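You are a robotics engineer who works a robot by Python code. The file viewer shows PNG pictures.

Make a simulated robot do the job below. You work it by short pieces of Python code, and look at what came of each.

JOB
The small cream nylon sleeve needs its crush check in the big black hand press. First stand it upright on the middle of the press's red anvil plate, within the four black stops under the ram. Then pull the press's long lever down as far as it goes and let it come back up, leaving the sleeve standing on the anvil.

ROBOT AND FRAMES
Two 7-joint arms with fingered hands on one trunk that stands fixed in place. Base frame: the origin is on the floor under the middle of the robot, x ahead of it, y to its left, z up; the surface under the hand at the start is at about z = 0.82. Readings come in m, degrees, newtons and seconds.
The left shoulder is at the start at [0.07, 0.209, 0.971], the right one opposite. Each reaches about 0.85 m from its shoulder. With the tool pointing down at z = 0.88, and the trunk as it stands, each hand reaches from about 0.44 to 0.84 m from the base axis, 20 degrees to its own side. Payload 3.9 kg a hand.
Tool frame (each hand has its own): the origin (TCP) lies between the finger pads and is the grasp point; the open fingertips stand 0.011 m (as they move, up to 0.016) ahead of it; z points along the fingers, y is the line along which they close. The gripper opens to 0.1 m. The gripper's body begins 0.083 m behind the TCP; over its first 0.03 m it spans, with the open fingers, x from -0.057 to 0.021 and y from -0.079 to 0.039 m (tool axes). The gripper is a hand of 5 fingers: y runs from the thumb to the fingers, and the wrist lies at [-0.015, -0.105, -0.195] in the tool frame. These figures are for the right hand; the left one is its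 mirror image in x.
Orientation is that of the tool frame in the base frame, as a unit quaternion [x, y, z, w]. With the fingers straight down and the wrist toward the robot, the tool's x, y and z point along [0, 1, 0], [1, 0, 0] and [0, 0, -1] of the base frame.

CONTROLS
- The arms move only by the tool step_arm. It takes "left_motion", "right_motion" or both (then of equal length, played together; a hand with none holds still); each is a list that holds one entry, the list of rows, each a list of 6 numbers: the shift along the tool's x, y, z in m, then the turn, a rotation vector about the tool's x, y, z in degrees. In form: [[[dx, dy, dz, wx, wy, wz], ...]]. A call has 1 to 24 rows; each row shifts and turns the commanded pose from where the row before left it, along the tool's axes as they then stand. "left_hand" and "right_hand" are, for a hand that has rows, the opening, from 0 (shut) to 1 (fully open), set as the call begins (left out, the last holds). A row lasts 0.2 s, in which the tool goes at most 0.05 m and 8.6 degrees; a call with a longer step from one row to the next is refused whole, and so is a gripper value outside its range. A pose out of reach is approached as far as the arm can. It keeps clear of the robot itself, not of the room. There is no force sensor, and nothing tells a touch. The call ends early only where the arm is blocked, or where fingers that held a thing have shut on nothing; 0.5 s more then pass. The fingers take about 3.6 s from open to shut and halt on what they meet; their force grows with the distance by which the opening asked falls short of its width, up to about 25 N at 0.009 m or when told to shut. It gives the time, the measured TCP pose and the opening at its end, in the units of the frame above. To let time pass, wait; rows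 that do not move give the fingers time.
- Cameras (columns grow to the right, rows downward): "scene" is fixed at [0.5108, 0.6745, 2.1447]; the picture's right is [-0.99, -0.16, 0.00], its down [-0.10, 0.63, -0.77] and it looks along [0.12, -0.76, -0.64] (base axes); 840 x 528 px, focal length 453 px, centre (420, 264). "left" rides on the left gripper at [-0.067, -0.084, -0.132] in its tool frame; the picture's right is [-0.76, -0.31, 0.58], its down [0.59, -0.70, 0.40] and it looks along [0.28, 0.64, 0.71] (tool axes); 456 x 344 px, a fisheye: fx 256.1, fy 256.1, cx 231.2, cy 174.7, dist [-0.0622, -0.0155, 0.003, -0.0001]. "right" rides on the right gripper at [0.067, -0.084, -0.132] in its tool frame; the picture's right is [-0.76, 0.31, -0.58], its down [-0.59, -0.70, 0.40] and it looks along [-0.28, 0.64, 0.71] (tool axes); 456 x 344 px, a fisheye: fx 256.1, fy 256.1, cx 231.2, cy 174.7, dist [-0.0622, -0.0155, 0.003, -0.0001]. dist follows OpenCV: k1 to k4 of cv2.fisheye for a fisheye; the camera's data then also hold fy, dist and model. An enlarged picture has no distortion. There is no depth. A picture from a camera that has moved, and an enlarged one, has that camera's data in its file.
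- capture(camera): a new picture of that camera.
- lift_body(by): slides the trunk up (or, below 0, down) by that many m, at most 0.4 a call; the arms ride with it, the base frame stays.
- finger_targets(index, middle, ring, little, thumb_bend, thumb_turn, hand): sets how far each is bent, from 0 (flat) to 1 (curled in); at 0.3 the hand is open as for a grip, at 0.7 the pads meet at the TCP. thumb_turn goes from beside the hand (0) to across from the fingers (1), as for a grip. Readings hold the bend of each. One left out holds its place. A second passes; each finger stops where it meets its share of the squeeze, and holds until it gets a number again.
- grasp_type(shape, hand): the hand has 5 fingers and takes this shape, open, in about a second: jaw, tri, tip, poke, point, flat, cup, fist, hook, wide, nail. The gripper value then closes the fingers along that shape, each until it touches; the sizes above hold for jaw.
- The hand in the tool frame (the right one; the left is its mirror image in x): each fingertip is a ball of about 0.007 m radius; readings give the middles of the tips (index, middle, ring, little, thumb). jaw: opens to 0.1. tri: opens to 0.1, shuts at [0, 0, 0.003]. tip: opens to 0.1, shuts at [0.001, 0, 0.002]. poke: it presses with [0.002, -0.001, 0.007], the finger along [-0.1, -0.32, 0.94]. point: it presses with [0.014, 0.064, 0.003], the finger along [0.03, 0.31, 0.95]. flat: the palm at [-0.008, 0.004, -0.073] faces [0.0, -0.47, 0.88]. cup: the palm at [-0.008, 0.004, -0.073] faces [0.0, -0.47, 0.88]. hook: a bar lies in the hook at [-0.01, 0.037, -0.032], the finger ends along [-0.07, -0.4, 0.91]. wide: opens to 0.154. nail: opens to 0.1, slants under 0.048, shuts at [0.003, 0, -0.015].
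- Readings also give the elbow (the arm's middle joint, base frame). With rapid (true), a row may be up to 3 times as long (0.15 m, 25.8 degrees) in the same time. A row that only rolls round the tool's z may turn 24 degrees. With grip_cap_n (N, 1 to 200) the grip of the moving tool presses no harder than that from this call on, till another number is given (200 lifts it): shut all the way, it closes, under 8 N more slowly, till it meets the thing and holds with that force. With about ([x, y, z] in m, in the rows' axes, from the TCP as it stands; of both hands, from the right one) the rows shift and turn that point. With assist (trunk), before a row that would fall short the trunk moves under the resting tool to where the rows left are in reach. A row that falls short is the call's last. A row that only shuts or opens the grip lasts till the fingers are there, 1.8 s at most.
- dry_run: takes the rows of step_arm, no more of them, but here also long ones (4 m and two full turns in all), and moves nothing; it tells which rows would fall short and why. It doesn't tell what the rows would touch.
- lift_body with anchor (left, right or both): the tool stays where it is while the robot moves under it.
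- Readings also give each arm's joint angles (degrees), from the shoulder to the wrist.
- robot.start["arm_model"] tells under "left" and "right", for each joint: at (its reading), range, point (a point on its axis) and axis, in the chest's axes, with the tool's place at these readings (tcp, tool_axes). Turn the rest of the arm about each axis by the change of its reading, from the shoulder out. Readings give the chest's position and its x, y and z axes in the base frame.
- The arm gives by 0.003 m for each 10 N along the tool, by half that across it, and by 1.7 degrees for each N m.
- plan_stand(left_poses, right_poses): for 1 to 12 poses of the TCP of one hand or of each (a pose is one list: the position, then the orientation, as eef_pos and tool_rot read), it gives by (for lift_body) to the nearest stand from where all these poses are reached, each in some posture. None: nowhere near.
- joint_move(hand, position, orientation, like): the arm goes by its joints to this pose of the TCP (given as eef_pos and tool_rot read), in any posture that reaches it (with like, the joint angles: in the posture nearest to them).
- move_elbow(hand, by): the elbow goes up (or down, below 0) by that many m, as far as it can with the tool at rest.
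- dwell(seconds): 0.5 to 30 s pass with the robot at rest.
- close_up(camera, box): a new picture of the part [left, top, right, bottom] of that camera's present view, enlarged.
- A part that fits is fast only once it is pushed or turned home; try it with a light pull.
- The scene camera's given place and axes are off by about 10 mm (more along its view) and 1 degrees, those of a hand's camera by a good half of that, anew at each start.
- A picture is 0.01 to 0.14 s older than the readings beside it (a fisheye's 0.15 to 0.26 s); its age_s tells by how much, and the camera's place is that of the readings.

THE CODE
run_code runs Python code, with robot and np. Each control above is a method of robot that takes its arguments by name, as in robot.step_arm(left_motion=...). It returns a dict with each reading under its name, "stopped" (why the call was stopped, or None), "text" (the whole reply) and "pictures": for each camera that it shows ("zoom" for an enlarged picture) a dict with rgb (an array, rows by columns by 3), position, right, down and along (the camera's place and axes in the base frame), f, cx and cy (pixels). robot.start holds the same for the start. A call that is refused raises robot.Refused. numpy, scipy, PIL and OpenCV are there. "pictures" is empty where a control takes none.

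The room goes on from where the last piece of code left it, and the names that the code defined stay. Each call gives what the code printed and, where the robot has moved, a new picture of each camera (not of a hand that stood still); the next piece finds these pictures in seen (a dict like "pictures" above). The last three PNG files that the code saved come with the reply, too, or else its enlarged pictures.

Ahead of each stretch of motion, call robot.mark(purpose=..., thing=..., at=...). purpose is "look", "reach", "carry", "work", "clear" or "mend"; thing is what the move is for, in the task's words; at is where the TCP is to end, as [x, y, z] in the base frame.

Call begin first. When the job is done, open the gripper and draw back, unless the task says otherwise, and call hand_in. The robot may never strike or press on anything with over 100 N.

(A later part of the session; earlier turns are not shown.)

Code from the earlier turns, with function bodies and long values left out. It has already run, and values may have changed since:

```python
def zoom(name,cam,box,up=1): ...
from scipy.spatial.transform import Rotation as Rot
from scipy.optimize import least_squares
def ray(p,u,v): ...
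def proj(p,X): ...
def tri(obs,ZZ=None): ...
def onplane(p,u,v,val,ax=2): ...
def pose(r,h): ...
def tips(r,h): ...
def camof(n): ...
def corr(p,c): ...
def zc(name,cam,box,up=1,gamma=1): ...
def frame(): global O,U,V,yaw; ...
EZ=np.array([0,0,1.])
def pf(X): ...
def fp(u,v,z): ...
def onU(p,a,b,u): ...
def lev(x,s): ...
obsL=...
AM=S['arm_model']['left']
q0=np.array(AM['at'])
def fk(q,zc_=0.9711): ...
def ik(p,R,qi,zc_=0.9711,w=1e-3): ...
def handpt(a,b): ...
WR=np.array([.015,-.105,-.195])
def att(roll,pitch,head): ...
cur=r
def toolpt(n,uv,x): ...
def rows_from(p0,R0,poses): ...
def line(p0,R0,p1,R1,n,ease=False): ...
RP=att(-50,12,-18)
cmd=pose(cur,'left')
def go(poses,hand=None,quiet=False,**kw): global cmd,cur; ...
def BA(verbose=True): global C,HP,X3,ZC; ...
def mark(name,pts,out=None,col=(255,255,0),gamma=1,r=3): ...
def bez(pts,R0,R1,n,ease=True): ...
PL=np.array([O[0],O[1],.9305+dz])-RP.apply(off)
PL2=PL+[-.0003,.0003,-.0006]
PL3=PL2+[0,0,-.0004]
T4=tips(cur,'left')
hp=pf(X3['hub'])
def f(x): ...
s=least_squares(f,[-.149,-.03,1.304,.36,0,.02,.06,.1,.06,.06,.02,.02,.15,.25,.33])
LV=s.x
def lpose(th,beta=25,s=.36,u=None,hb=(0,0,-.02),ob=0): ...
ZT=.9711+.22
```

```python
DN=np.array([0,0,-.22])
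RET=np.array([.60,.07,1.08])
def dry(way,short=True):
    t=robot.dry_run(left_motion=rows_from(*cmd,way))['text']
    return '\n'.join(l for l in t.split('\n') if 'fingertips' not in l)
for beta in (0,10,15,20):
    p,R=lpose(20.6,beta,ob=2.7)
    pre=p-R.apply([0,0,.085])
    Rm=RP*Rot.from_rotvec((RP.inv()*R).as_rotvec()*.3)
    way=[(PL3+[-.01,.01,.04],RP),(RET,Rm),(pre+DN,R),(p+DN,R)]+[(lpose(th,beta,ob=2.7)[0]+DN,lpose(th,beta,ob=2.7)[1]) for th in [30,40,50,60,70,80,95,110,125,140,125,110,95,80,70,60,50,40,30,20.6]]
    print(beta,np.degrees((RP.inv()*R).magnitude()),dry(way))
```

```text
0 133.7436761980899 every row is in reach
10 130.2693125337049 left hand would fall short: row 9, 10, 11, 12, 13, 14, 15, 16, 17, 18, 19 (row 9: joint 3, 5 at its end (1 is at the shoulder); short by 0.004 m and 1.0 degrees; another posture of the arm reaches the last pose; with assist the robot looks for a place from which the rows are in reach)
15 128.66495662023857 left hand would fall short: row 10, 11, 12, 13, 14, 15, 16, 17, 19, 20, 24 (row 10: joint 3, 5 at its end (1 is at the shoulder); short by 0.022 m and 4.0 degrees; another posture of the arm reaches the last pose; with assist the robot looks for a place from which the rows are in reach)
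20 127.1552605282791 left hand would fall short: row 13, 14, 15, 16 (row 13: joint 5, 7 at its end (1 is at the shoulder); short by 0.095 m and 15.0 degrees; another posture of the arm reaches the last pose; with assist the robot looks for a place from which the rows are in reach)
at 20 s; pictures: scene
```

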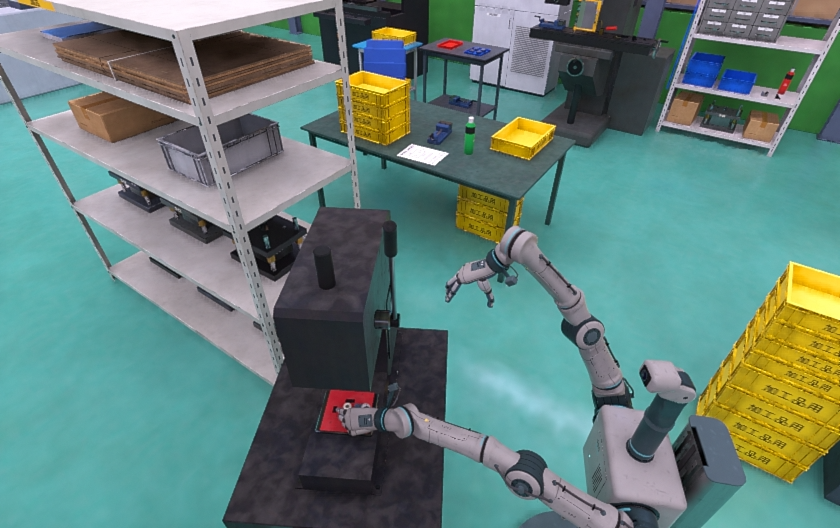

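```python
AX=np.array([np.array(a)/np.linalg.norm(a) for a in AM['axis']]);PT=np.array(AM['point']);TA=Rot.from_matrix(np.array(AM['tool_axes']).T).as_matrix()
def rm(a,d):
    K=np.array([[0,-a[2],a[1]],[a[2],0,-a[0]],[-a[1],a[0],0]]);return np.eye(3)+np.sin(d)*K+(1-np.cos(d))*K@K
def fkm(q,zc_):
    R=np.eye(3);t=np.zeros(3);pts=[];axs=[]
    for a,p,d in zip(AX,PT,np.radians(np.array(q)-q0)):
        pts.append(R@p+t);axs.append(R@a);r=rm(a,d);t=t+R@(p-r@p);R=R@r
    o=np.array([0,0,zc_]);return R@AM['tcp']+t+o,R@TA,np.array(pts)+o,np.array(axs)
def iks(p,R,j2,qi,zc_):
    Rm=R.as_matrix()
    def f(x):
        q=np.insert(x,1,j2);a,b,_,_=fkm(q,zc_);return np.r_[(a-p)*5,(b-Rm).ravel()]
    s=least_squares(f,np.delete(qi,1),method='lm');q=(np.insert(s.x,1,j2)+180)%360-180
    if q[0]<-90:q[0]+=360
    return q,np.linalg.norm(s.fun)
for beta in (-10,0,10):
  print('beta',beta)
  for th in (20,35,50,70,90,120,150):
    p,R=lpose(th,beta,ob=2.7);out=[]
    for j2 in (-15,0,15,35):
        for qi in ([140,0,0,50,0,-40,0.],[140,0,0,50,0,40,-60.],[140,0,0,50,100,-40,-100.],[140,0,0,50,-100,40,60.]):
            q,e=iks(p,R,j2,np.array(qi),ZT)
            if e<1e-4 and q[3]>10 and abs(q[2])<100 and not any(np.abs(q-o).max()<2 for o in out): out.append(q)
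    print(th,' | '.join(' '.join('%d'%a for a in q) for q in out))
```

```text
beta -10
20 154 -15 -18 41 -84 44 21 | 154 -15 -18 41 118 -44 -135 | 154 0 18 41 -118 29 26 | 154 0 18 41 76 -29 -138 | 138 15 75 41 -27 -21 -91 | 138 15 75 41 141 21 76
35 163 -15 -19 70 -56 56 -4 | 163 -15 -19 70 152 -56 -154 | 165 0 0 70 -65 44 -14 | 165 0 0 70 137 -44 -171 | 163 15 20 70 -72 31 -23 | 163 15 20 70 123 -31 172 | 142 35 65 70 -69 5 -51 | 142 35 65 70 113 -5 130
50 163 -15 -21 87 -43 72 -16 | 163 -15 -21 87 177 -72 -156 | 167 0 -6 87 -49 65 -27 | 167 0 -6 87 165 -65 -172 | 167 15 6 87 -54 56 -38 | 167 15 6 87 155 -56 171 | 160 35 29 87 -57 41 -54 | 160 35 29 87 144 -41 146
70 155 -15 -21 101 -31 96 -23 | 155 -15 -21 101 -153 -96 -144 | 160 0 -10 101 -41 93 -35 | 160 0 -10 101 -164 -93 -159 | 161 15 0 101 -48 88 -46 | 161 15 0 101 -176 -88 -174 | 158 35 14 101 -56 77 -58 | 158 35 14 101 167 -77 165
90 141 -15 -16 105 -19 115 -24 | 141 -15 -16 105 -122 -115 -127 | 144 0 -6 105 -35 120 -39 | 144 0 -6 105 -133 -120 -138 | 145 15 2 105 -49 119 -52 | 145 15 2 105 -148 -119 -151 | 141 35 17 105 -62 111 -65 | 141 35 17 105 -169 -111 -172
120 117 -15 -1 90 -4 132 -23 | 117 -15 -1 90 -87 -132 -106 | 115 0 11 90 -33 146 -45 | 115 0 11 90 -95 -146 -107 | 110 15 25 90 -109 -155 -114 | 110 15 25 90 -62 155 -67 | 91 35 56 90 -156 -142 -149 | 91 35 56 90 -87 142 -80
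150 86 -15 27 50 -15 139 -32 | 86 -15 27 50 -88 -139 -106 | 69 0 69 50 -75 146 -59 | 69 0 70 50 -136 -146 -120
beta 0
20 158 -15 -10 43 94 -29 -126 | 158 -15 -10 43 -100 29 38 | 156 0 25 43 -152 16 61 | 156 0 25 43 36 -16 -110
35 167 -15 -14 71 -56 39 1 | 167 -15 -14 71 143 -39 -158 | 169 0 5 71 -58 27 -13 | 169 0 5 71 135 -27 -179 | 164 15 25 71 -50 15 -37 | 164 15 25 71 137 -15 149 | 137 35 79 71 -125 -18 8 | 137 35 79 71 45 18 179
50 169 -15 -17 89 -39 55 -12 | 169 -15 -17 89 170 -55 -162 | 171 0 -3 89 -41 48 -26 | 171 0 -3 89 164 -48 178 | 171 15 9 89 -39 41 -43 | 171 15 9 89 161 -41 158 | 162 35 32 89 -31 31 -72 | 162 35 32 89 164 -31 123
70 162 -15 -18 104 -27 79 -17 | 162 -15 -18 104 -162 -79 -152 | 166 0 -8 104 -33 77 -31 | 166 0 -8 104 -169 -77 -168 | 167 15 0 104 -37 73 -44 | 167 15 0 104 -176 -73 176 | 164 35 15 104 -41 65 -61 | 164 35 15 104 174 -65 154
90 148 -15 -15 110 -16 100 -17 | 148 -15 -15 110 -134 -100 -135 | 151 0 -6 110 -28 103 -32 | 151 0 -6 110 -143 -103 -147 | 152 15 1 110 -38 103 -45 | 152 15 1 110 -153 -103 -160 | 149 35 14 110 -48 97 -59 | 149 35 14 110 -169 -97 179
120 123 -15 -1 99 0 118 -13 | 123 -15 -1 99 -99 -118 -113 | 122 0 9 99 -22 129 -31 | 122 0 9 99 -108 -129 -117 | 118 15 21 99 -43 136 -49 | 118 15 21 99 -120 -136 -126 | 104 35 44 99 -68 132 -68 | 104 35 44 99 -150 -132 -150
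150 96 -15 21 66 -1 126 -17 | 96 -15 21 66 -91 -126 -107 | 86 0 45 66 -41 139 -40 | 86 0 45 66 -113 -139 -112
beta 10
20 158 -15 -3 39 49 -21 -91 | 158 -15 -3 39 -141 21 77 | 154 0 36 39 134 20 122 | 154 0 36 39 -34 -20 -47
35 170 -15 -9 69 -61 21 13 | 170 -15 -9 69 129 -21 -155 | 170 0 9 69 -44 9 -19 | 170 0 9 69 140 -10 164 | 164 15 31 69 -135 -10 58 | 164 15 31 69 39 9 -126
50 173 -15 -13 88 -35 38 -7 | 173 -15 -13 88 164 -38 -167 | 174 0 0 88 -28 32 -29 | 174 0 0 88 167 -32 166 | 172 15 13 88 -16 27 -57 | 172 15 13 88 177 -28 136 | 162 35 38 88 -161 -28 88 | 162 35 38 88 4 28 -105
70 168 -15 -16 105 -23 61 -12 | 168 -15 -16 105 -169 -61 -159 | 171 0 -6 105 -24 59 -28 | 171 0 -6 105 -172 -59 -176 | 171 15 2 105 -24 57 -44 | 171 15 2 105 -174 -57 165 | 167 35 17 105 -23 53 -67 | 167 35 17 105 -175 -53 140
90 155 -15 -14 113 -13 83 -10 | 155 -15 -14 113 -145 -83 -142 | 158 0 -6 113 -21 85 -25 | 158 0 -6 113 -151 -85 -155 | 159 15 1 113 -27 85 -39 | 158 15 1 113 -157 -85 -169 | 156 35 13 113 -35 83 -56 | 156 35 13 113 -167 -83 171
120 130 -15 -1 106 1 104 -4 | 130 -15 -1 106 -112 -104 -118 | 129 0 7 106 -14 113 -20 | 129 0 7 106 -119 -113 -125 | 126 15 17 106 -30 119 -36 | 126 15 17 106 -129 -119 -135 | 115 35 36 106 -50 119 -55 | 115 35 36 106 -150 -119 -154
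150 104 -15 18 78 5 114 -4 | 104 -15 18 78 -99 -114 -108 | 96 0 35 78 -23 126 -23 | 96 0 35 78 -114 -126 -114 | 78 15 64 78 -57 128 -45 | 78 15 64 78 -145 -128 -133
at 20 s; pictures: none, as the robot has not moved
```

```python
BETA=-5
pg,Rg=lpose(20.6,BETA,ob=2.7);pre=pg-Rg.apply([0,0,.085])
RET=np.array([.62,.085,1.06]);Rm=RP*Rot.from_rotvec((RP.inv()*Rg).as_rotvec()*.12)
path=bez([PL3,PL3+[-.002,.002,.045],PL3+[-.015,.012,.045],PL3+[-.15,.085,.05],RET],RP,RP,15)
n=len(path);path=[(p,RP*Rot.from_rotvec((RP.inv()*Rm).as_rotvec()*np.clip((i-5)/(n-6),0,1))) for i,(p,_) in enumerate(path)]
q=np.array(cur['left_joint angles'])
for p,R in path:
    q,e=ik(p,R,q);print(pf(p),q.round(0),round(e,3))
print(max(np.linalg.norm(r[:3]) for r in rows_from(*cmd,path)[0]))
d=dry(path);print(d)
if d.startswith('every row'):
    robot.mark(purpose='clear',thing='cream nylon sleeve',at=RET.tolist())
    go(path)
    zc('s18','scene',[305,370,395,458],1);mark('s18',[O,O+[0,0,.0255]],gamma=.7)
    zc('r11','right',[95,75,180,160],2);mark('r11',[O,O+[0,0,.0255]],gamma=.7)
```

```text
[0.0006 0.0028 0.9396] [110. -21.  -9.  25.  -3. -21.  84.] 0.0
[0.0002 0.0033 0.9455] [110. -21.  -8.  25.  -2. -21.  84.] 0.0
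[-0.0011  0.0045  0.9534] [112. -20.  -7.  26.  -2. -21.  83.] 0.0
[-0.0044  0.0072  0.9617] [115. -21.  -6.  30.  -2. -20.  82.] 0.0
[-0.0113  0.0125  0.9694] [119. -21.  -5.  37.  -2. -17.  81.] 0.0
[-0.0234  0.0215  0.9762] [126. -21.  -3.  46.  -2. -13.  79.] 0.0
[-0.0419  0.0349  0.9824] [133. -21.  -2.  58.  -4.  -7.  77.] 0.0
[-0.0665  0.0525  0.9891] [141. -21.   0.  69.  -6.  -2.  75.] 0.0
[-0.0958  0.0733  0.9973] [149. -20.   2.  81.  -9.   4.  73.] 0.0
[-0.1269  0.0954  1.0076] [157. -19.   4.  91. -11.   8.  71.] 0.0
[-0.1567  0.1165  1.0202] [164. -17.   5. 100. -14.  10.  69.] 0.0
[-0.1821  0.1347  1.0339] [170.  -9.   9. 106.   9.  11.  38.] 0.004
[-0.201   0.1484  1.0468] [170.  11.  20. 111.  48.  23. -26.] 0.002
[-0.2127  0.1569  1.0564] [170.  20.  25. 113.  50.  30. -41.] 0.0
[-0.2166  0.1598  1.06  ] [170.  23.  26. 114.  49.  33. -45.] 0.0
0.03956608974914882
every row is in reach
t: 25.9
left_eef_pos: [0.6188, 0.0855, 1.0602]
left_tool_rot: [0.535, 0.741, 0.004, 0.405]
left_finger_gap: 0.0353
left_shape: tip
left_bend: [0.51, 0.91, 0.93, 0.96, 0.52, 1.0]
left_fingertips: [[0.0004, 0.0288, 0.0043], [0.0089, -0.0121, -0.0329], [0.024, -0.0166, -0.0403], [0.0329, -0.0157, -0.0494], [-0.0002, -0.03, 0.0027]]
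left_joint angles: [140.1, 48.6, 62.5, 114.5, -110.5, -63.1, 134.6]
left_elbow: [0.2146, 0.4084, 1.1243]
left joints allow a turn about the tool's z of: [180.0, -110.0]
trunk travel left (down, up): [-0.613, 0.227]
chest position: [0.0009, -0.0007, 0.9701]
stopped None err mm [-1.2  0.5  0.2] deg [ 0.0132 -0.1033  0.0976]
s18 (528, 840, 3) 2719.6 840.0 -636.0
r11 (912, 912, 3) 2026.6 1324.2 999.8
at 28 s; pictures: scene, left, s18.png, r11.png
```

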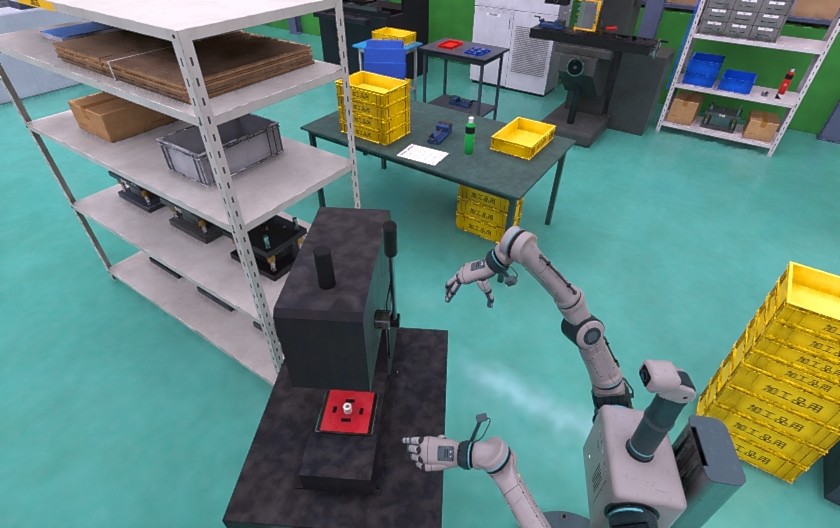

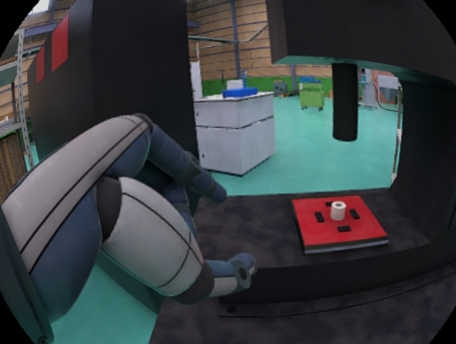

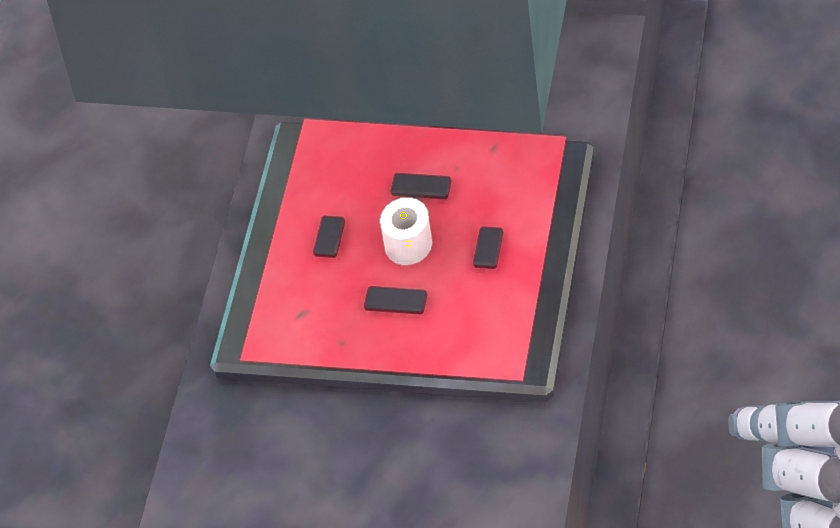

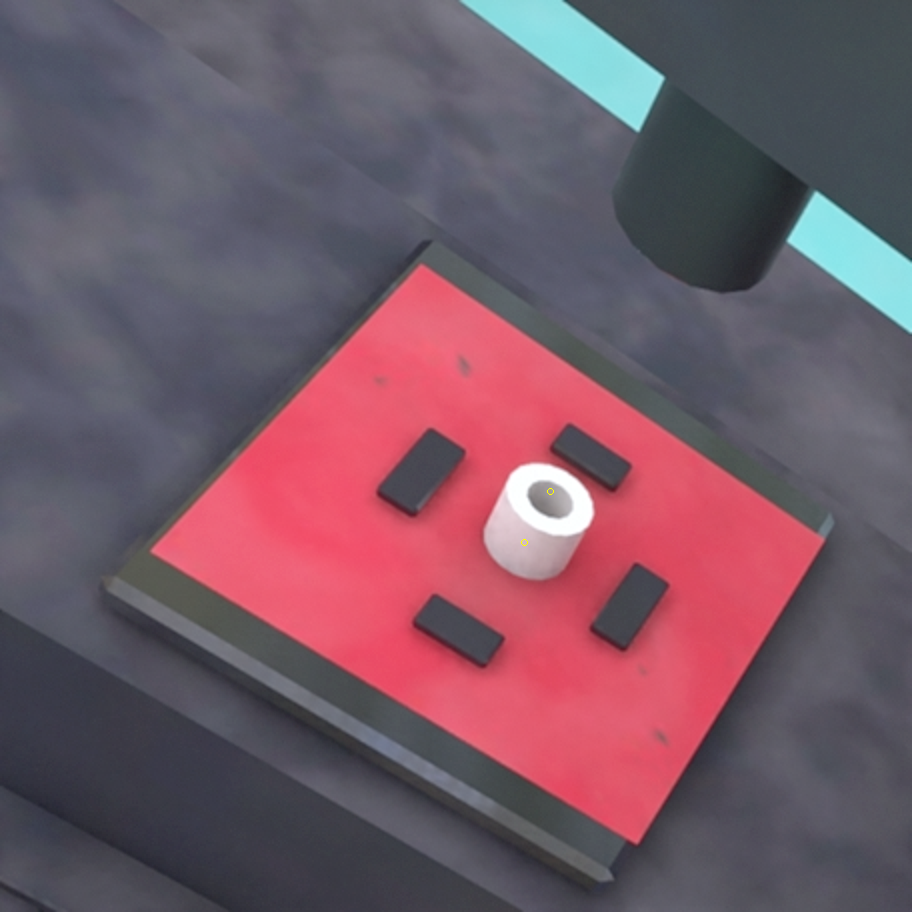

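```python
print(pf(tri({'s18':(404,218),'r11':(549.5,499)},ZC)[0]))
BETA=-8
pg,Rg=lpose(20.6,BETA,ob=2.7);pre=pg-Rg.apply([0,0,.085]);print(pg,pre)
qa=np.array(cur['left_joint angles'])
HPts=np.array([[0,0,0],[0,.067,.01],[.05,.06,0],[0,-.068,.01],[-.067,-.084,-.132],WR])
for j2 in (0,20):
    qb,e=iks(pre+DN,Rg,j2,np.array([160,0,10,70,-90,45,10.]),.9711);print(qb,e)
    for s_ in np.linspace(0,1,9):
        p,R,pts,_=fkm(qa+(qb-qa)*s_,.9711);W=p+HPts@R.T
        print(p,'max u',round(max(pf(w)[0] for w in W),3),'min y',W[:,1].min().round(3),'elbow',pts[3])
way=[(pre+DN,Rg),(pg+DN,Rg)]+[(lpose(th,BETA,ob=2.7)[0]+DN,lpose(th,BETA,ob=2.7)[1]) for th in [30,40,50,60,70,80,95,110,125,140,125,110,95,80,70,60,50,40,30,20.6]]
print(dry(way))
print(robot.dry_run(left_motion=rows_from(*cmd,way[:1])))
```

```text
[ 0.0004 -0.0006  0.9422]
[0.6945 0.0282 1.6419] [0.6099 0.029  1.6341]
[178.1089   0.      12.4745  73.1326 -90.9994  27.0304   6.591 ] 1.8685548777921545e-15
[0.619  0.0853 1.0589] max u -0.156 min y 0.052 elbow [0.2153 0.4074 1.1237]
[0.6296 0.0646 1.0589] max u -0.147 min y 0.035 elbow [0.2153 0.3853 1.1489]
[0.6411 0.0519 1.0697] max u -0.137 min y 0.027 elbow [0.2105 0.3616 1.173 ]
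[0.6533 0.0459 1.0933] max u -0.124 min y 0.027 elbow [0.2013 0.3367 1.1953]
[0.6642 0.0444 1.1309] max u -0.118 min y 0.017 elbow [0.1882 0.3108 1.215 ]
[0.6703 0.0451 1.1835] max u -0.122 min y 0.007 elbow [0.1717 0.2842 1.2316]
[0.6669 0.0449 1.2504] max u -0.141 min y -0.003 elbow [0.1525 0.2571 1.2445]
[0.6484 0.0407 1.329 ] max u -0.181 min y -0.016 elbow [0.1311 0.2297 1.2535]
[0.6099 0.029  1.4141] max u -0.213 min y -0.034 elbow [0.1084 0.2023 1.2581]
[ 167.7496   20.       41.9659   73.1536 -150.1692    5.977    47.218 ] 1.9110827428551426e-15
[0.619  0.0853 1.0589] max u -0.156 min y 0.052 elbow [0.2153 0.4074 1.1237]
[0.6356 0.0758 1.0982] max u -0.144 min y 0.044 elbow [0.2136 0.3944 1.1408]
[0.648  0.0677 1.14  ] max u -0.136 min y 0.039 elbow [0.2099 0.3807 1.1575]
[0.6557 0.0606 1.1839] max u -0.132 min y 0.038 elbow [0.2042 0.3665 1.1736]
[0.6581 0.0543 1.2294] max u -0.138 min y 0.033 elbow [0.1967 0.3517 1.1888]
[0.655  0.0483 1.2759] max u -0.153 min y 0.014 elbow [0.1873 0.3365 1.2031]
[0.6461 0.0423 1.3227] max u -0.177 min y -0.004 elbow [0.1764 0.3208 1.2161]
[0.6311 0.036  1.3691] max u -0.197 min y -0.02 elbow [0.164  0.3049 1.2276]
[0.6099 0.029  1.4141] max u -0.213 min y -0.034 elbow [0.1504 0.2886 1.2377]
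every row is in reach
{'stopped': None, 'text': 'every row is in reach\nleft fingertips at the last pose, as now bent (base frame): [[0.612, 0.002, 1.422], [0.576, 0.043, 1.414], [0.568, 0.053, 1.425], [0.558, 0.056, 1.433], [0.613, 0.057, 1.403]]', 'every row is in reach': '', 'left fingertips at the last pose, as now bent (base frame)': [[0.612, 0.002, 1.422], [0.576, 0.043, 1.414], [0.568, 0.053, 1.425], [0.558, 0.056, 1.433], [0.613, 0.057, 1.403]], 'pictures': {}}
at 30 s; pictures: scene
```

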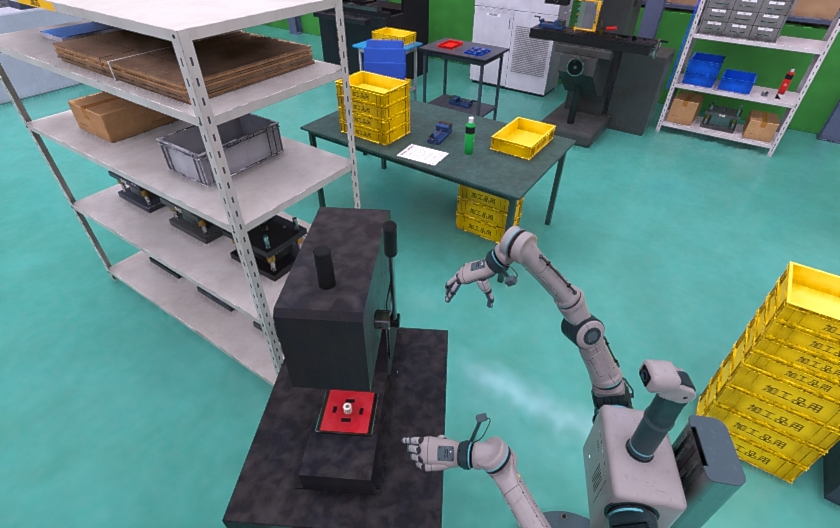

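```python
def bet(th): return float(np.interp(th,[20,45,90,140],[-13,-11,0,10]))
def LP(th,**k): return lpose(th,bet(th),ob=2.7,**k)
pre,Rpre=lpose(20.6,-22,ob=2.7,hb=(0,0,.055));pg,Rg=LP(20.6);print(pre,pg)
for nm,(p,R) in {'pre':(pre,Rpre),'g':(pg,Rg),'35':LP(35),'50':LP(50),'90':LP(90),'130':LP(130)}.items():
    print(nm,[iks(p+DN,R,j2,np.array([160,0,10,70,-80,50,0.]),.9711)[0].round(0).tolist() for j2 in (-10,5,15,30)])
qb,e=iks(pre+DN,Rpre,15,np.array([160,0,10,70,-90,45,10.]),.9711)
for s_ in np.linspace(0,1,9):
    p,R,pts,_=fkm(qa+(qb-qa)*s_,.9711);W=p+HPts@R.T
    print(p,'max u',round(max(pf(w)[0] for w in W),3),'min y',W[:,1].min().round(3),'elbow',pts[3])
way=[(pre+DN,Rpre),(pg+DN,Rg)]+[(LP(th)[0]+DN,LP(th)[1]) for th in [30,40,50,60,70,80,95,110,125,140,125,110,95,80,70,60,50,40,30,20.6]]
print(dry(way))
```

```text
[0.622  0.0414 1.6306] [0.6944 0.0266 1.6425]
pre [[171.0, -10.0, -10.0, 68.0, -82.0, 63.0, -4.0], [171.0, 5.0, 10.0, 68.0, -96.0, 48.0, -4.0], [167.0, 15.0, 25.0, 68.0, -109.0, 38.0, -1.0], [153.0, 30.0, 58.0, 68.0, -154.0, 21.0, 26.0]]
g [[155.0, -10.0, -9.0, 42.0, -89.0, 44.0, 17.0], [152.0, 5.0, 28.0, 42.0, -127.0, 29.0, 24.0], [142.0, 15.0, 66.0, 42.0, 171.0, 22.0, 56.0], [132.0, 30.0, 90.0, 63.0, -58.0, -16.0, -76.0]]
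35 [[164.0, -10.0, -13.0, 70.0, -60.0, 55.0, -9.0], [165.0, 5.0, 6.0, 70.0, -69.0, 43.0, -17.0], [163.0, 15.0, 20.0, 70.0, -74.0, 34.0, -22.0], [152.0, 30.0, 48.0, 70.0, -84.0, 17.0, -30.0]]
50 [[166.0, -10.0, -16.0, 88.0, -46.0, 70.0, -20.0], [168.0, 5.0, -2.0, 88.0, -51.0, 62.0, -31.0], [168.0, 15.0, 7.0, 88.0, -54.0, 56.0, -39.0], [163.0, 30.0, 23.0, 88.0, -56.0, 45.0, -50.0]]
90 [[150.0, -10.0, -12.0, 111.0, -21.0, 102.0, -22.0], [152.0, 5.0, -4.0, 111.0, -32.0, 104.0, -37.0], [152.0, 15.0, 2.0, 110.0, -38.0, 103.0, -45.0], [150.0, 30.0, 11.0, 110.0, -46.0, 100.0, -56.0]]
130 [[120.0, -10.0, 8.0, 98.0, -2.0, 115.0, -11.0], [116.0, 5.0, 19.0, 98.0, -23.0, 125.0, -28.0], [112.0, 15.0, 28.0, 98.0, -37.0, 129.0, -40.0], [99.0, 30.0, 47.0, 98.0, -58.0, 129.0, -57.0]]
[0.619  0.0853 1.0589] max u -0.156 min y 0.052 elbow [0.2153 0.4074 1.1237]
[0.6348 0.0706 1.0699] max u -0.142 min y 0.045 elbow [0.2155 0.3924 1.1414]
[0.6499 0.0608 1.0904] max u -0.127 min y 0.044 elbow [0.2134 0.3765 1.1586]
[0.6634 0.0551 1.1208] max u -0.114 min y 0.038 elbow [0.209  0.3601 1.1752]
[0.6737 0.0526 1.1615] max u -0.111 min y 0.023 elbow [0.2025 0.3431 1.1909]
[0.678  0.0517 1.2125] max u -0.12 min y 0.011 elbow [0.1939 0.3256 1.2054]
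[0.6731 0.0508 1.2727] max u -0.144 min y 0.0 elbow [0.1835 0.3077 1.2185]
[0.6555 0.0479 1.34  ] max u -0.162 min y -0.01 elbow [0.1715 0.2895 1.2301]
[0.622  0.0414 1.4106] max u -0.185 min y -0.022 elbow [0.1581 0.2711 1.2399]
every row is in reach
at 32 s; pictures: scene
```

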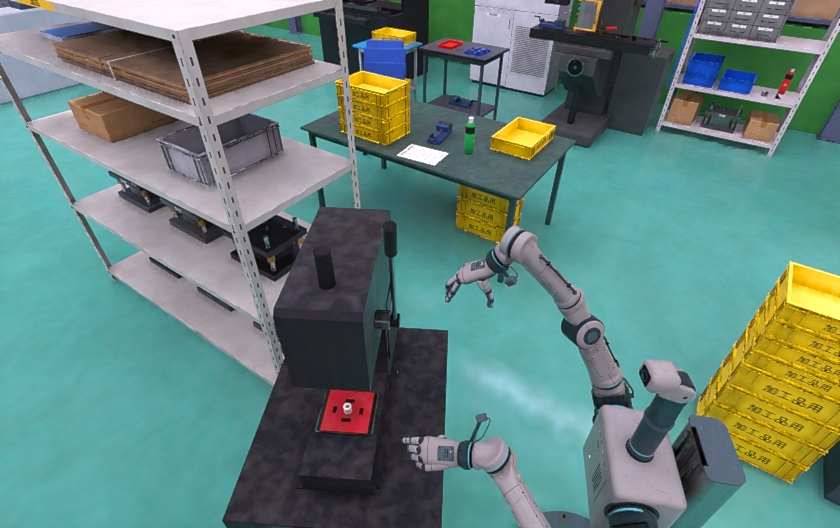

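```python
pre,Rpre=lpose(25,-22,ob=2.7,hb=(0,0,.068),s=.355);print(pre)
qb,e=iks(pre+DN,Rpre,22,np.array([160,0,10,70,-90,45,10.]),.9711);print(qb,e)
HP2=np.array([[0,0,0],[0,.04,.012],[.055,.035,-.035],[0,-.042,.012],[0,-.06,-.04],[-.067,-.084,-.132],WR])
mu=[]
for s_ in np.linspace(0,1,13):
    p,R,pts,_=fkm(qa+(qb-qa)*s_,.9711);W=p+HP2@R.T;mu.append(max(pf(w)[0] for w in W))
    print(p,'max u',round(mu[-1],3),'min y',W[:,1].min().round(3))
if max(mu)<-.135 and qb[0]<169:
    robot.mark(purpose='reach',thing="press's long lever",at=pg.tolist())
    cur=robot.joint_move(hand='left',position=(pre+DN).tolist(),orientation=Rpre.as_quat().tolist(),like=qb.tolist());print(cur['text'])
```

```text
[0.6075 0.0667 1.6114]
[171.0942  22.      25.629   79.1733 -98.1188  36.6503 -14.2925] 1.5780454423408395e-15
[0.619  0.0853 1.0589] max u -0.178 min y 0.053
[0.6241 0.074  1.0623] max u -0.174 min y 0.046
[0.6291 0.065  1.0699] max u -0.17 min y 0.044
[0.6342 0.0582 1.0819] max u -0.167 min y 0.044
[0.6394 0.0534 1.0985] max u -0.165 min y 0.042
[0.6444 0.0505 1.1196] max u -0.164 min y 0.034
[0.6487 0.0494 1.1455] max u -0.165 min y 0.028
[0.6516 0.0497 1.1762] max u -0.167 min y 0.025
[0.652  0.0514 1.2116] max u -0.172 min y 0.023
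[0.649  0.0542 1.2514] max u -0.18 min y 0.022
[0.6414 0.0579 1.2952] max u -0.181 min y 0.024
[0.6279 0.0621 1.3422] max u -0.188 min y 0.026
[0.6075 0.0667 1.3914] max u -0.204 min y 0.029
at 32 s; pictures: none, as the robot has not moved
```

```python
pre,Rpre=lpose(23,-22,ob=2.7,hb=(0,0,.062),s=.358);print(pre)
qb,e=iks(pre+DN,Rpre,23,np.array([160,0,10,70,-90,45,10.]),.9711);print(qb,e)
mu=[]
for s_ in np.linspace(0,1,13):
    p,R,pts,_=fkm(qa+(qb-qa)*s_,.9711);W=p+HP2@R.T;mu.append(max(pf(w)[0] for w in W))
print(max(mu))
if max(mu)<-.135 and qb[0]<169:
    robot.mark(purpose='reach',thing="press's long lever",at=pg.tolist())
    cur=robot.joint_move(hand='left',position=(pre+DN).tolist(),orientation=Rpre.as_quat().tolist(),like=qb.tolist());print(cur['text'])
```

```text
[0.6141 0.0557 1.6211]
[ 167.006    23.       32.037    74.027  -108.7696   32.1679   -5.7807] 1.6166431525794704e-15
-0.15428871896131832
t: 36.2
left_eef_pos: [0.6132, 0.0543, 1.4015]
left_tool_rot: [0.635, 0.041, 0.738, 0.226]
left_finger_gap: 0.0353
left_shape: tip
left_bend: [0.51, 0.91, 0.93, 0.96, 0.52, 1.0]
left_fingertips: [[0.0004, 0.0288, 0.0043], [0.0089, -0.0121, -0.0329], [0.024, -0.0166, -0.0403], [0.0329, -0.0157, -0.0494], [-0.0002, -0.03, 0.0027]]
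left_joint angles: [166.6, 23.7, 33.1, 74.3, -109.1, 31.4, -6.1]
left_elbow: [0.1576, 0.3088, 1.2298]
right_eef_pos: [0.5282, -0.2087, 1.2921]
right_tool_rot: [0.707, 0.708, 0.0, 0.0]
right_finger_gap: 0.0999
right_shape: jaw
right_bend: [0.3, 0.3, 0.3, 0.3, 0.3, 0.98]
right_fingertips: [[0.0061, 0.0545, -0.0001], [-0.0114, 0.0578, 0.0047], [-0.0279, 0.0569, -0.0003], [-0.0436, 0.053, -0.0208], [0.0004, -0.0591, 0.0029]]
right_joint angles: [156.3, 7.7, 30.6, 22.9, 12.6, -123.7, 47.3]
right_elbow: [0.2092, -0.2319, 1.2237]
trunk travel left (down, up): [-0.613, 0.227]
chest position: [0.0, -0.0011, 0.9716]
chest axes: [[1.0, 0.0, 0.0001], [0.0, 1.0, 0.0], [-0.0001, 0.0, 1.0]]
at 36 s; pictures: scene, left
```

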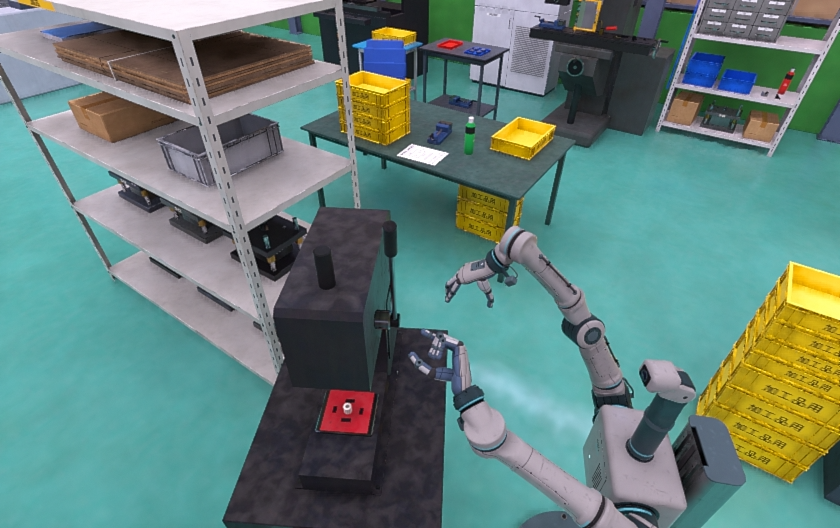

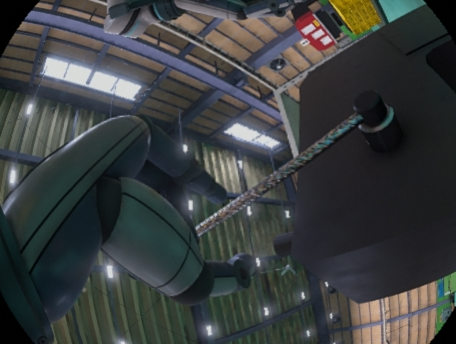

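```python
zc('l13','left',[185,70,415,260],2,.7)
robot.mark(purpose='reach',thing="press's long lever",at=pg.tolist())
cur=robot.lift_body(by=0.22,anchor='right');print(cur['text'])
if not cur['stopped']:
    cur=robot.grasp_type(shape='jaw',hand='left');print(cur['text'])
    zc('l14','left',[170,90,400,300],2);mark('l14',[lev(LV,s_) for s_ in (.15,.2,.25,.3,LV[-2],LV[-1])],gamma=.7)
    zc('s19','scene',[350,200,480,300]);mark('s19',tips(cur,'left'),gamma=.7)
```

```text
l13 (912, 912, 3) 738.0 144.6 503.4
t: 42.7
left_eef_pos: [0.6145, 0.0557, 1.62]
left_tool_rot: [0.636, 0.041, 0.736, 0.227]
left_finger_gap: 0.0353
left_shape: tip
left_bend: [0.51, 0.91, 0.93, 0.96, 0.52, 1.0]
left_fingertips: [[0.0004, 0.0288, 0.0043], [0.0089, -0.0121, -0.0329], [0.024, -0.0166, -0.0403], [0.0329, -0.0157, -0.0494], [-0.0002, -0.03, 0.0027]]
left_joint angles: [166.5, 23.9, 33.2, 74.3, -109.2, 31.3, -6.0]
left_elbow: [0.1577, 0.3104, 1.4487]
right_eef_pos: [0.5282, -0.2088, 1.2917]
right_tool_rot: [0.707, 0.707, 0.0, 0.0]
right_finger_gap: 0.0999
right_shape: jaw
right_bend: [0.3, 0.3, 0.3, 0.3, 0.3, 0.98]
right_fingertips: [[0.0061, 0.0545, -0.0001], [-0.0114, 0.0578, 0.0047], [-0.0279, 0.0569, -0.0003], [-0.0436, 0.053, -0.0208], [0.0004, -0.0591, 0.0029]]
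right_joint angles: [169.6, 41.2, 37.2, 97.0, -36.9, -80.3, 57.9]
right_elbow: [0.1329, -0.3833, 1.4126]
trunk travel left (down, up): [-0.833, 0.007]
chest position: [-0.0005, -0.0008, 1.1914]
chest axes: [[1.0, 0.0, 0.0], [0.0, 1.0, 0.0], [0.0, 0.0, 1.0]]
t: 43.9
left_eef_pos: [0.6147, 0.0555, 1.6203]
left_tool_rot: [0.636, 0.041, 0.736, 0.227]
left_finger_gap: 0.0963
left_shape: jaw
left_bend: [0.3, 0.36, 0.36, 0.39, 0.31, 0.99]
left_fingertips: [[-0.0065, 0.0549, -0.0005], [0.0104, 0.0488, 0.005], [0.0272, 0.0492, 0.0023], [0.0429, 0.0463, -0.0174], [0.0004, -0.0566, 0.0027]]
left_joint angles: [166.5, 23.8, 33.2, 74.2, -109.3, 31.3, -5.9]
left_elbow: [0.1577, 0.3104, 1.4487]
right_eef_pos: [0.5282, -0.2089, 1.2919]
right_tool_rot: [0.707, 0.708, 0.0, 0.0]
right_finger_gap: 0.0999
right_shape: jaw
right_bend: [0.3, 0.3, 0.3, 0.3, 0.3, 0.98]
right_fingertips: [[0.0061, 0.0545, -0.0001], [-0.0114, 0.0578, 0.0047], [-0.0279, 0.0569, -0.0003], [-0.0436, 0.053, -0.0208], [0.0004, -0.0591, 0.0029]]
right_joint angles: [169.6, 41.2, 37.2, 97.0, -36.8, -80.3, 57.8]
right_elbow: [0.136, -0.3848, 1.4127]
trunk travel left (down, up): [-0.833, 0.007]
chest position: [-0.0005, -0.0008, 1.1913]
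chest axes: [[1.0, 0.0, 0.0], [0.0, 1.0, 0.0], [0.0, 0.0, 1.0]]
l14 (912, 912, 3) 746.8 203.4 354.8
s19 (528, 840, 3) 2393.2 446.4 337.9
at 44 s; pictures: scene, left, l13.png, l14.png, s19.png
```

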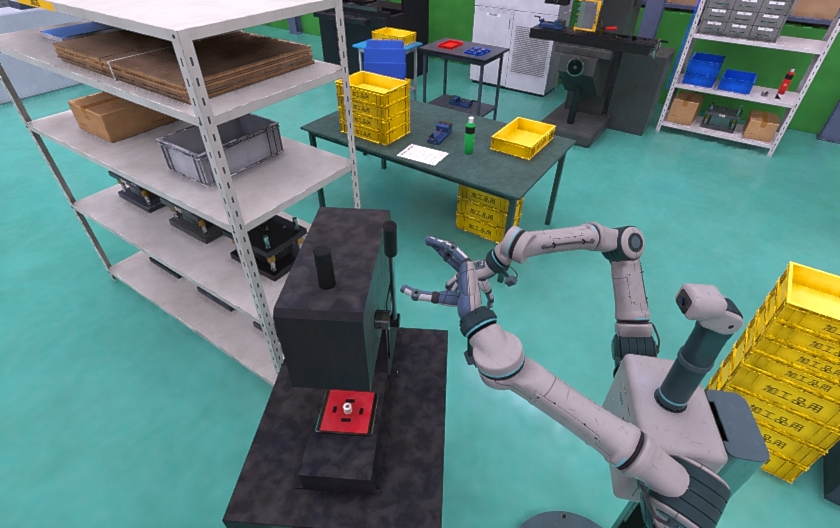

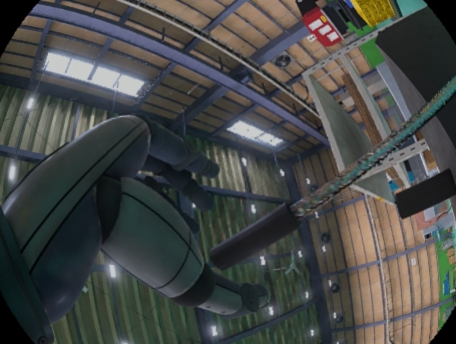

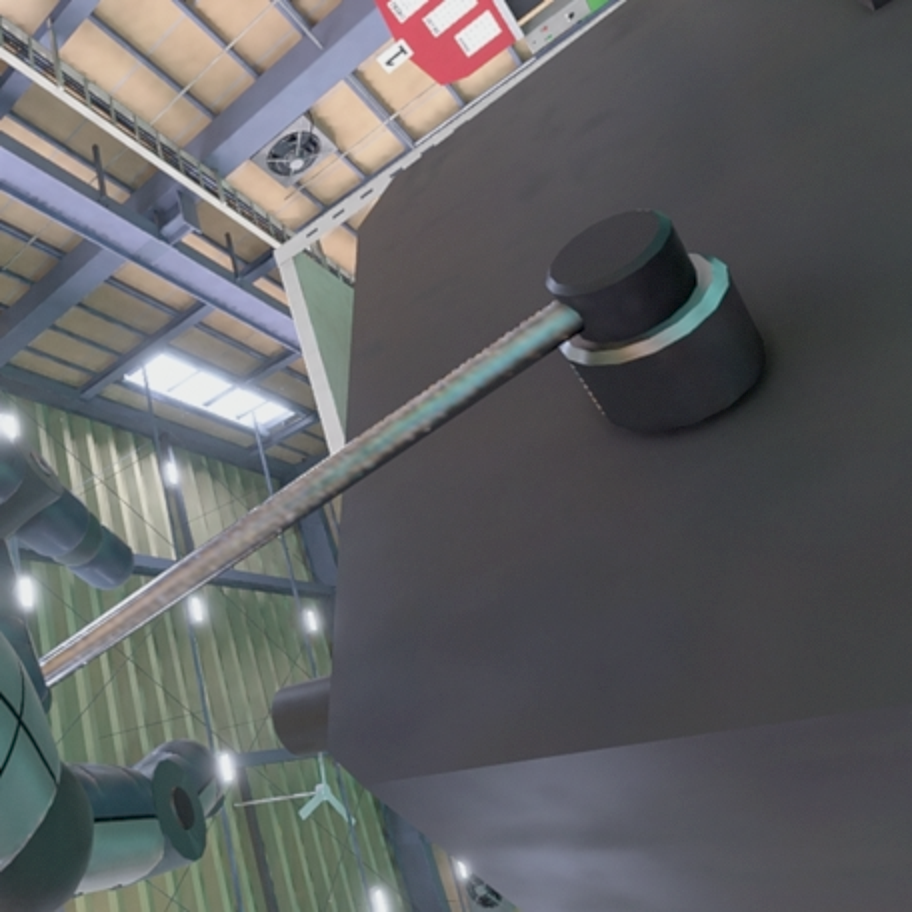

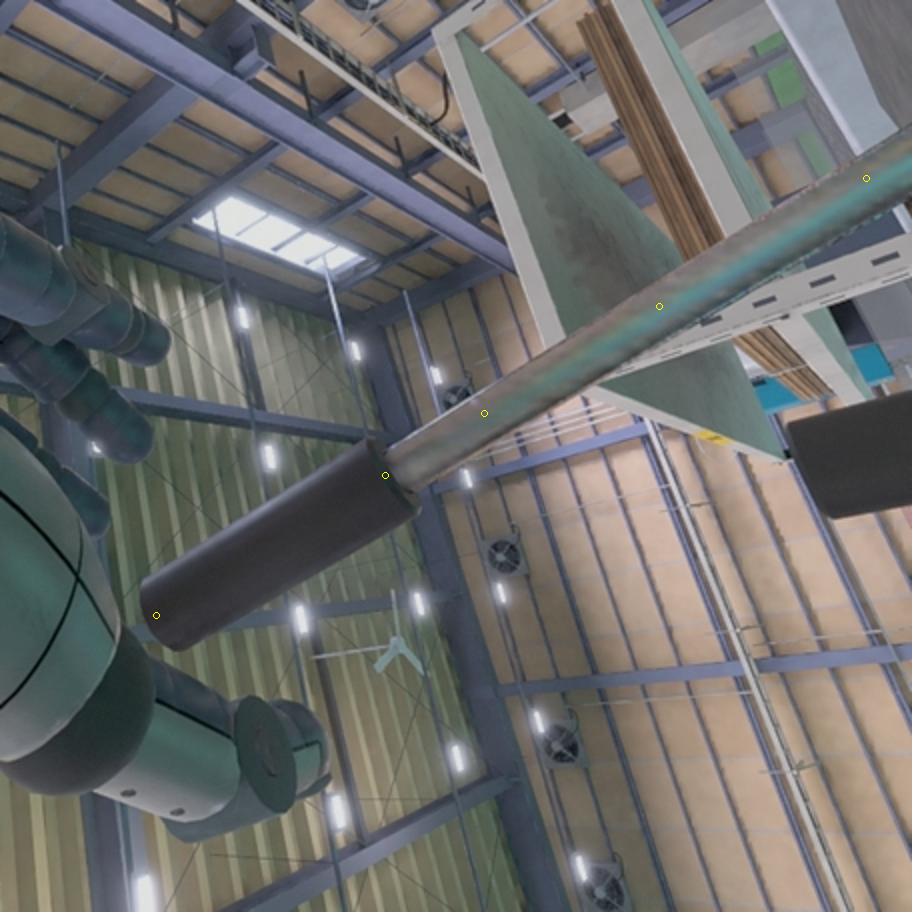

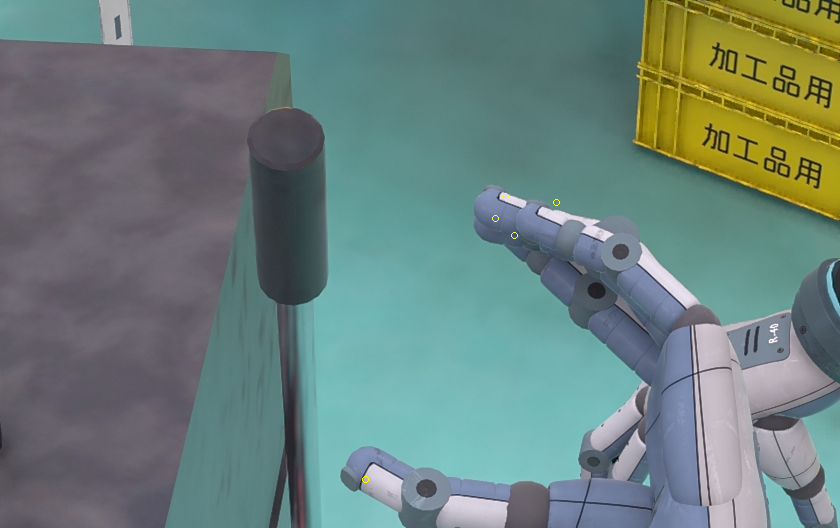

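```python
cmd=(pre.copy(),Rpre)
def LP(th,**k): return lpose(th,bet(th),ob=2.7,s=.358,hb=(0,0,-.018),**k)
pg,Rg=LP(20.6)
way=[(pg,Rg)]+[LP(th) for th in [30,40,50,60,70,80,95,110,125,140,160,140,125,110,95,80,70,60,50,40,30,20.6]]
d=dry(way);print(d)
if d.startswith('every row'):
    mid=lpose(20.6,-18,ob=2.7,hb=(0,0,.02),s=.358)[0]
    robot.mark(purpose='reach',thing="press's long lever",at=pg.tolist())
    go(bez([pre,mid,pg],Rpre,Rg,7),hand=0.62,grip_cap_n=200)
    zc('l15','left',[130,90,400,330],2);mark('l15',[lev(LV,s_) for s_ in (.15,.2,.25,.3,LV[-2],LV[-1])],gamma=.6)
    zc('s20','scene',[340,200,470,300]);mark('s20',tips(cur,'left'),gamma=.7)
```

```text
every row is in reach
t: 45.8
left_eef_pos: [0.6925, 0.026, 1.6407]
left_tool_rot: [0.658, 0.082, 0.732, 0.159]
left_finger_gap: 0.063
left_shape: jaw
left_bend: [0.44, 0.45, 0.45, 0.45, 0.46, 0.99]
left_fingertips: [[-0.0063, 0.0382, 0.004], [0.0109, 0.0384, 0.0037], [0.0272, 0.0385, 0.0001], [0.0423, 0.0404, -0.0146], [0.0003, -0.039, 0.003]]
left_joint angles: [154.7, 2.2, 20.3, 43.8, -115.5, 31.5, 19.4]
left_elbow: [0.2197, 0.2078, 1.4379]
left joints allow a turn about the tool's z of: [20.0, -10.0]
trunk travel left (down, up): [-0.833, 0.007]
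chest position: [-0.0005, -0.0007, 1.1913]
stopped None err mm [-0.0902 -0.0583  0.304 ] deg [0.2446 0.0075 0.0922]
l15 (912, 912, 3) 582.0 298.0 299.6
s20 (528, 840, 3) 2393.2 499.2 337.9
at 46 s; pictures: scene, left, l15.png, s20.png
```

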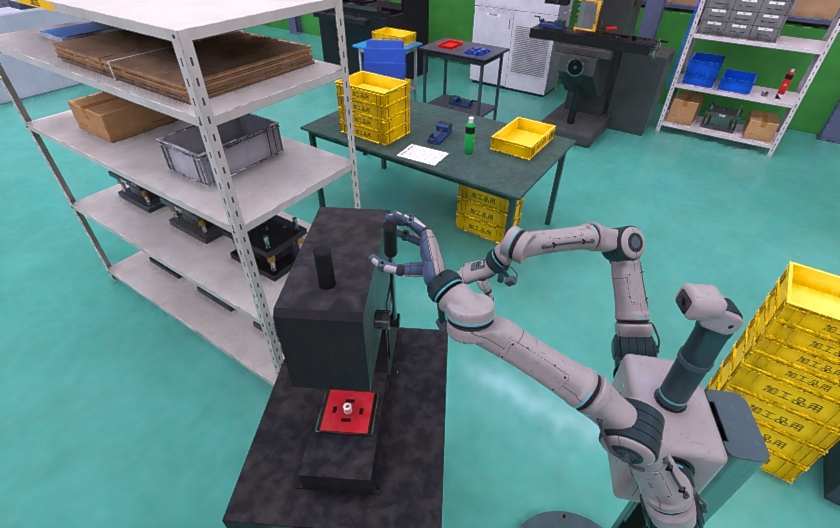

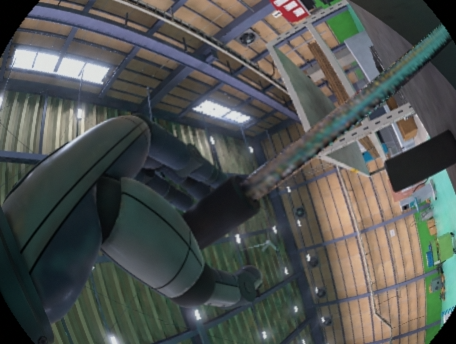

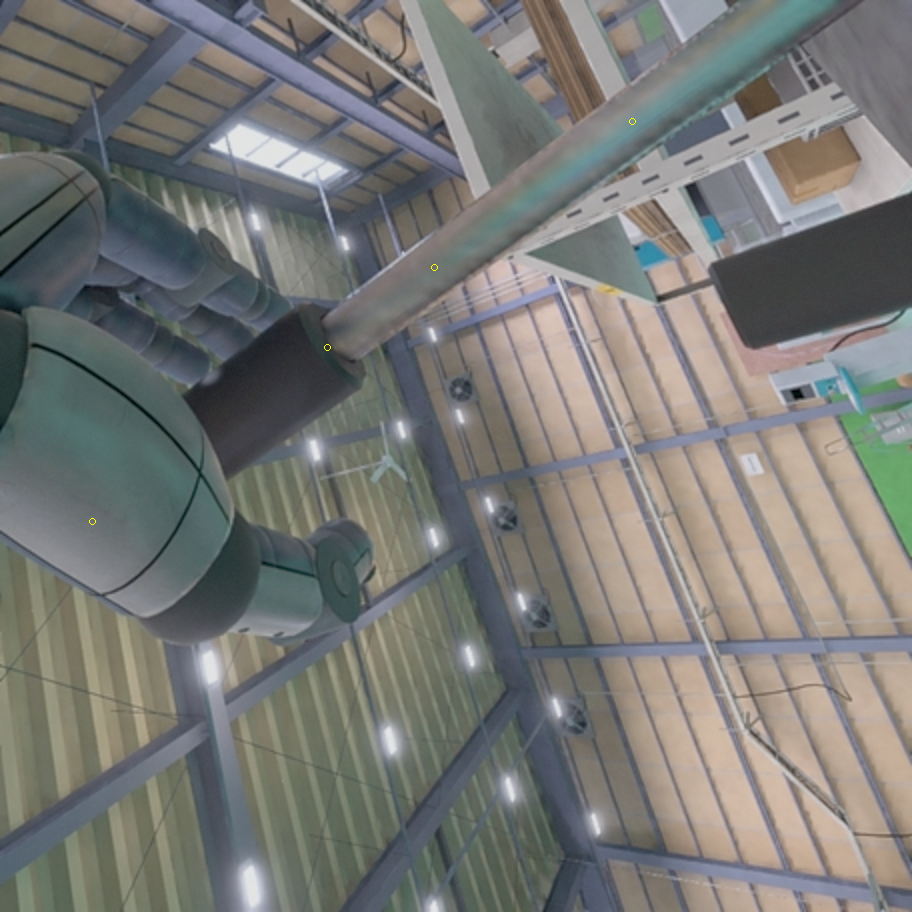

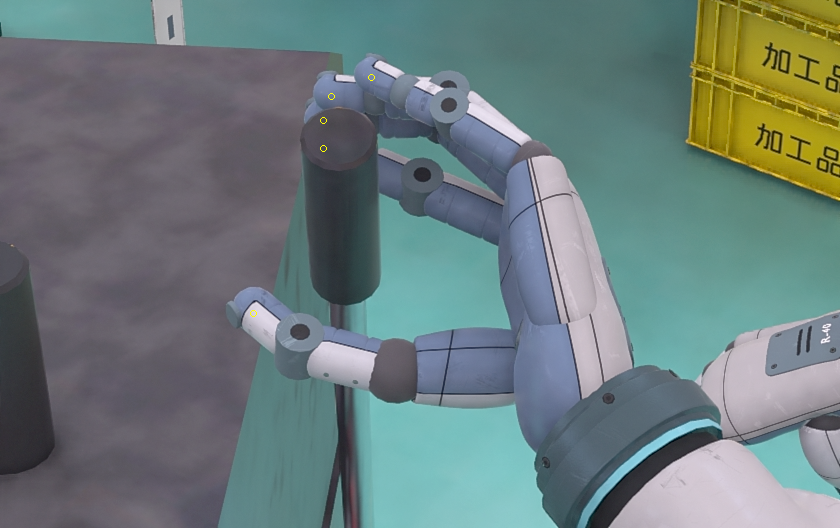

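```python
robot.mark(purpose='reach',thing="press's long lever",at=pg.tolist())
go([(pg,Rg)]*5,hand=0.0)
zc('l16','left',[130,90,400,330],2);mark('l16',[lev(LV,s_) for s_ in (.15,.2,.25,.3,LV[-2],LV[-1])],gamma=.6)
zc('s21','scene',[300,200,460,300]);mark('s21',tips(cur,'left'),gamma=.7)
zc('r12','right',[90,0,260,170],2);mark('r12',[lev(LV,s_) for s_ in (.03,.05,.07,.09)]+[fp(0,0,z) for z in np.arange(.94,1.07,.02)],gamma=.7)
```

```text
t: 49.4
left_eef_pos: [0.6953, 0.0265, 1.6399]
left_tool_rot: [0.659, 0.082, 0.731, 0.158]
left_finger_gap: 0.0052
left_shape: jaw
left_bend: [0.67, 0.71, 0.7, 0.65, 0.67, 1.0]
left_fingertips: [[-0.0063, 0.0112, 0.0031], [0.0116, 0.0028, 0.0031], [0.028, 0.0084, -0.0015], [0.0435, 0.0141, -0.0111], [-0.0002, -0.0097, 0.0015]]
left_joint angles: [154.4, 1.9, 19.7, 43.1, -116.0, 31.9, 20.2]
left_elbow: [0.2201, 0.2073, 1.4406]
left joints allow a turn about the tool's z of: [20.0, -10.0]
trunk travel left (down, up): [-0.833, 0.007]
chest position: [0.0015, 0.0005, 1.1911]
stopped None err mm [ 2.7098  0.4417 -0.496 ] deg [0.3289 0.1761 0.1481]
l16 (912, 912, 3) 582.0 298.0 299.6
s21 (528, 840, 3) 2379.6 630.0 337.5
r12 (912, 912, 3) 875.2 768.4 927.6
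at 49 s; pictures: scene, left, l16.png, s21.png, r12.png
```

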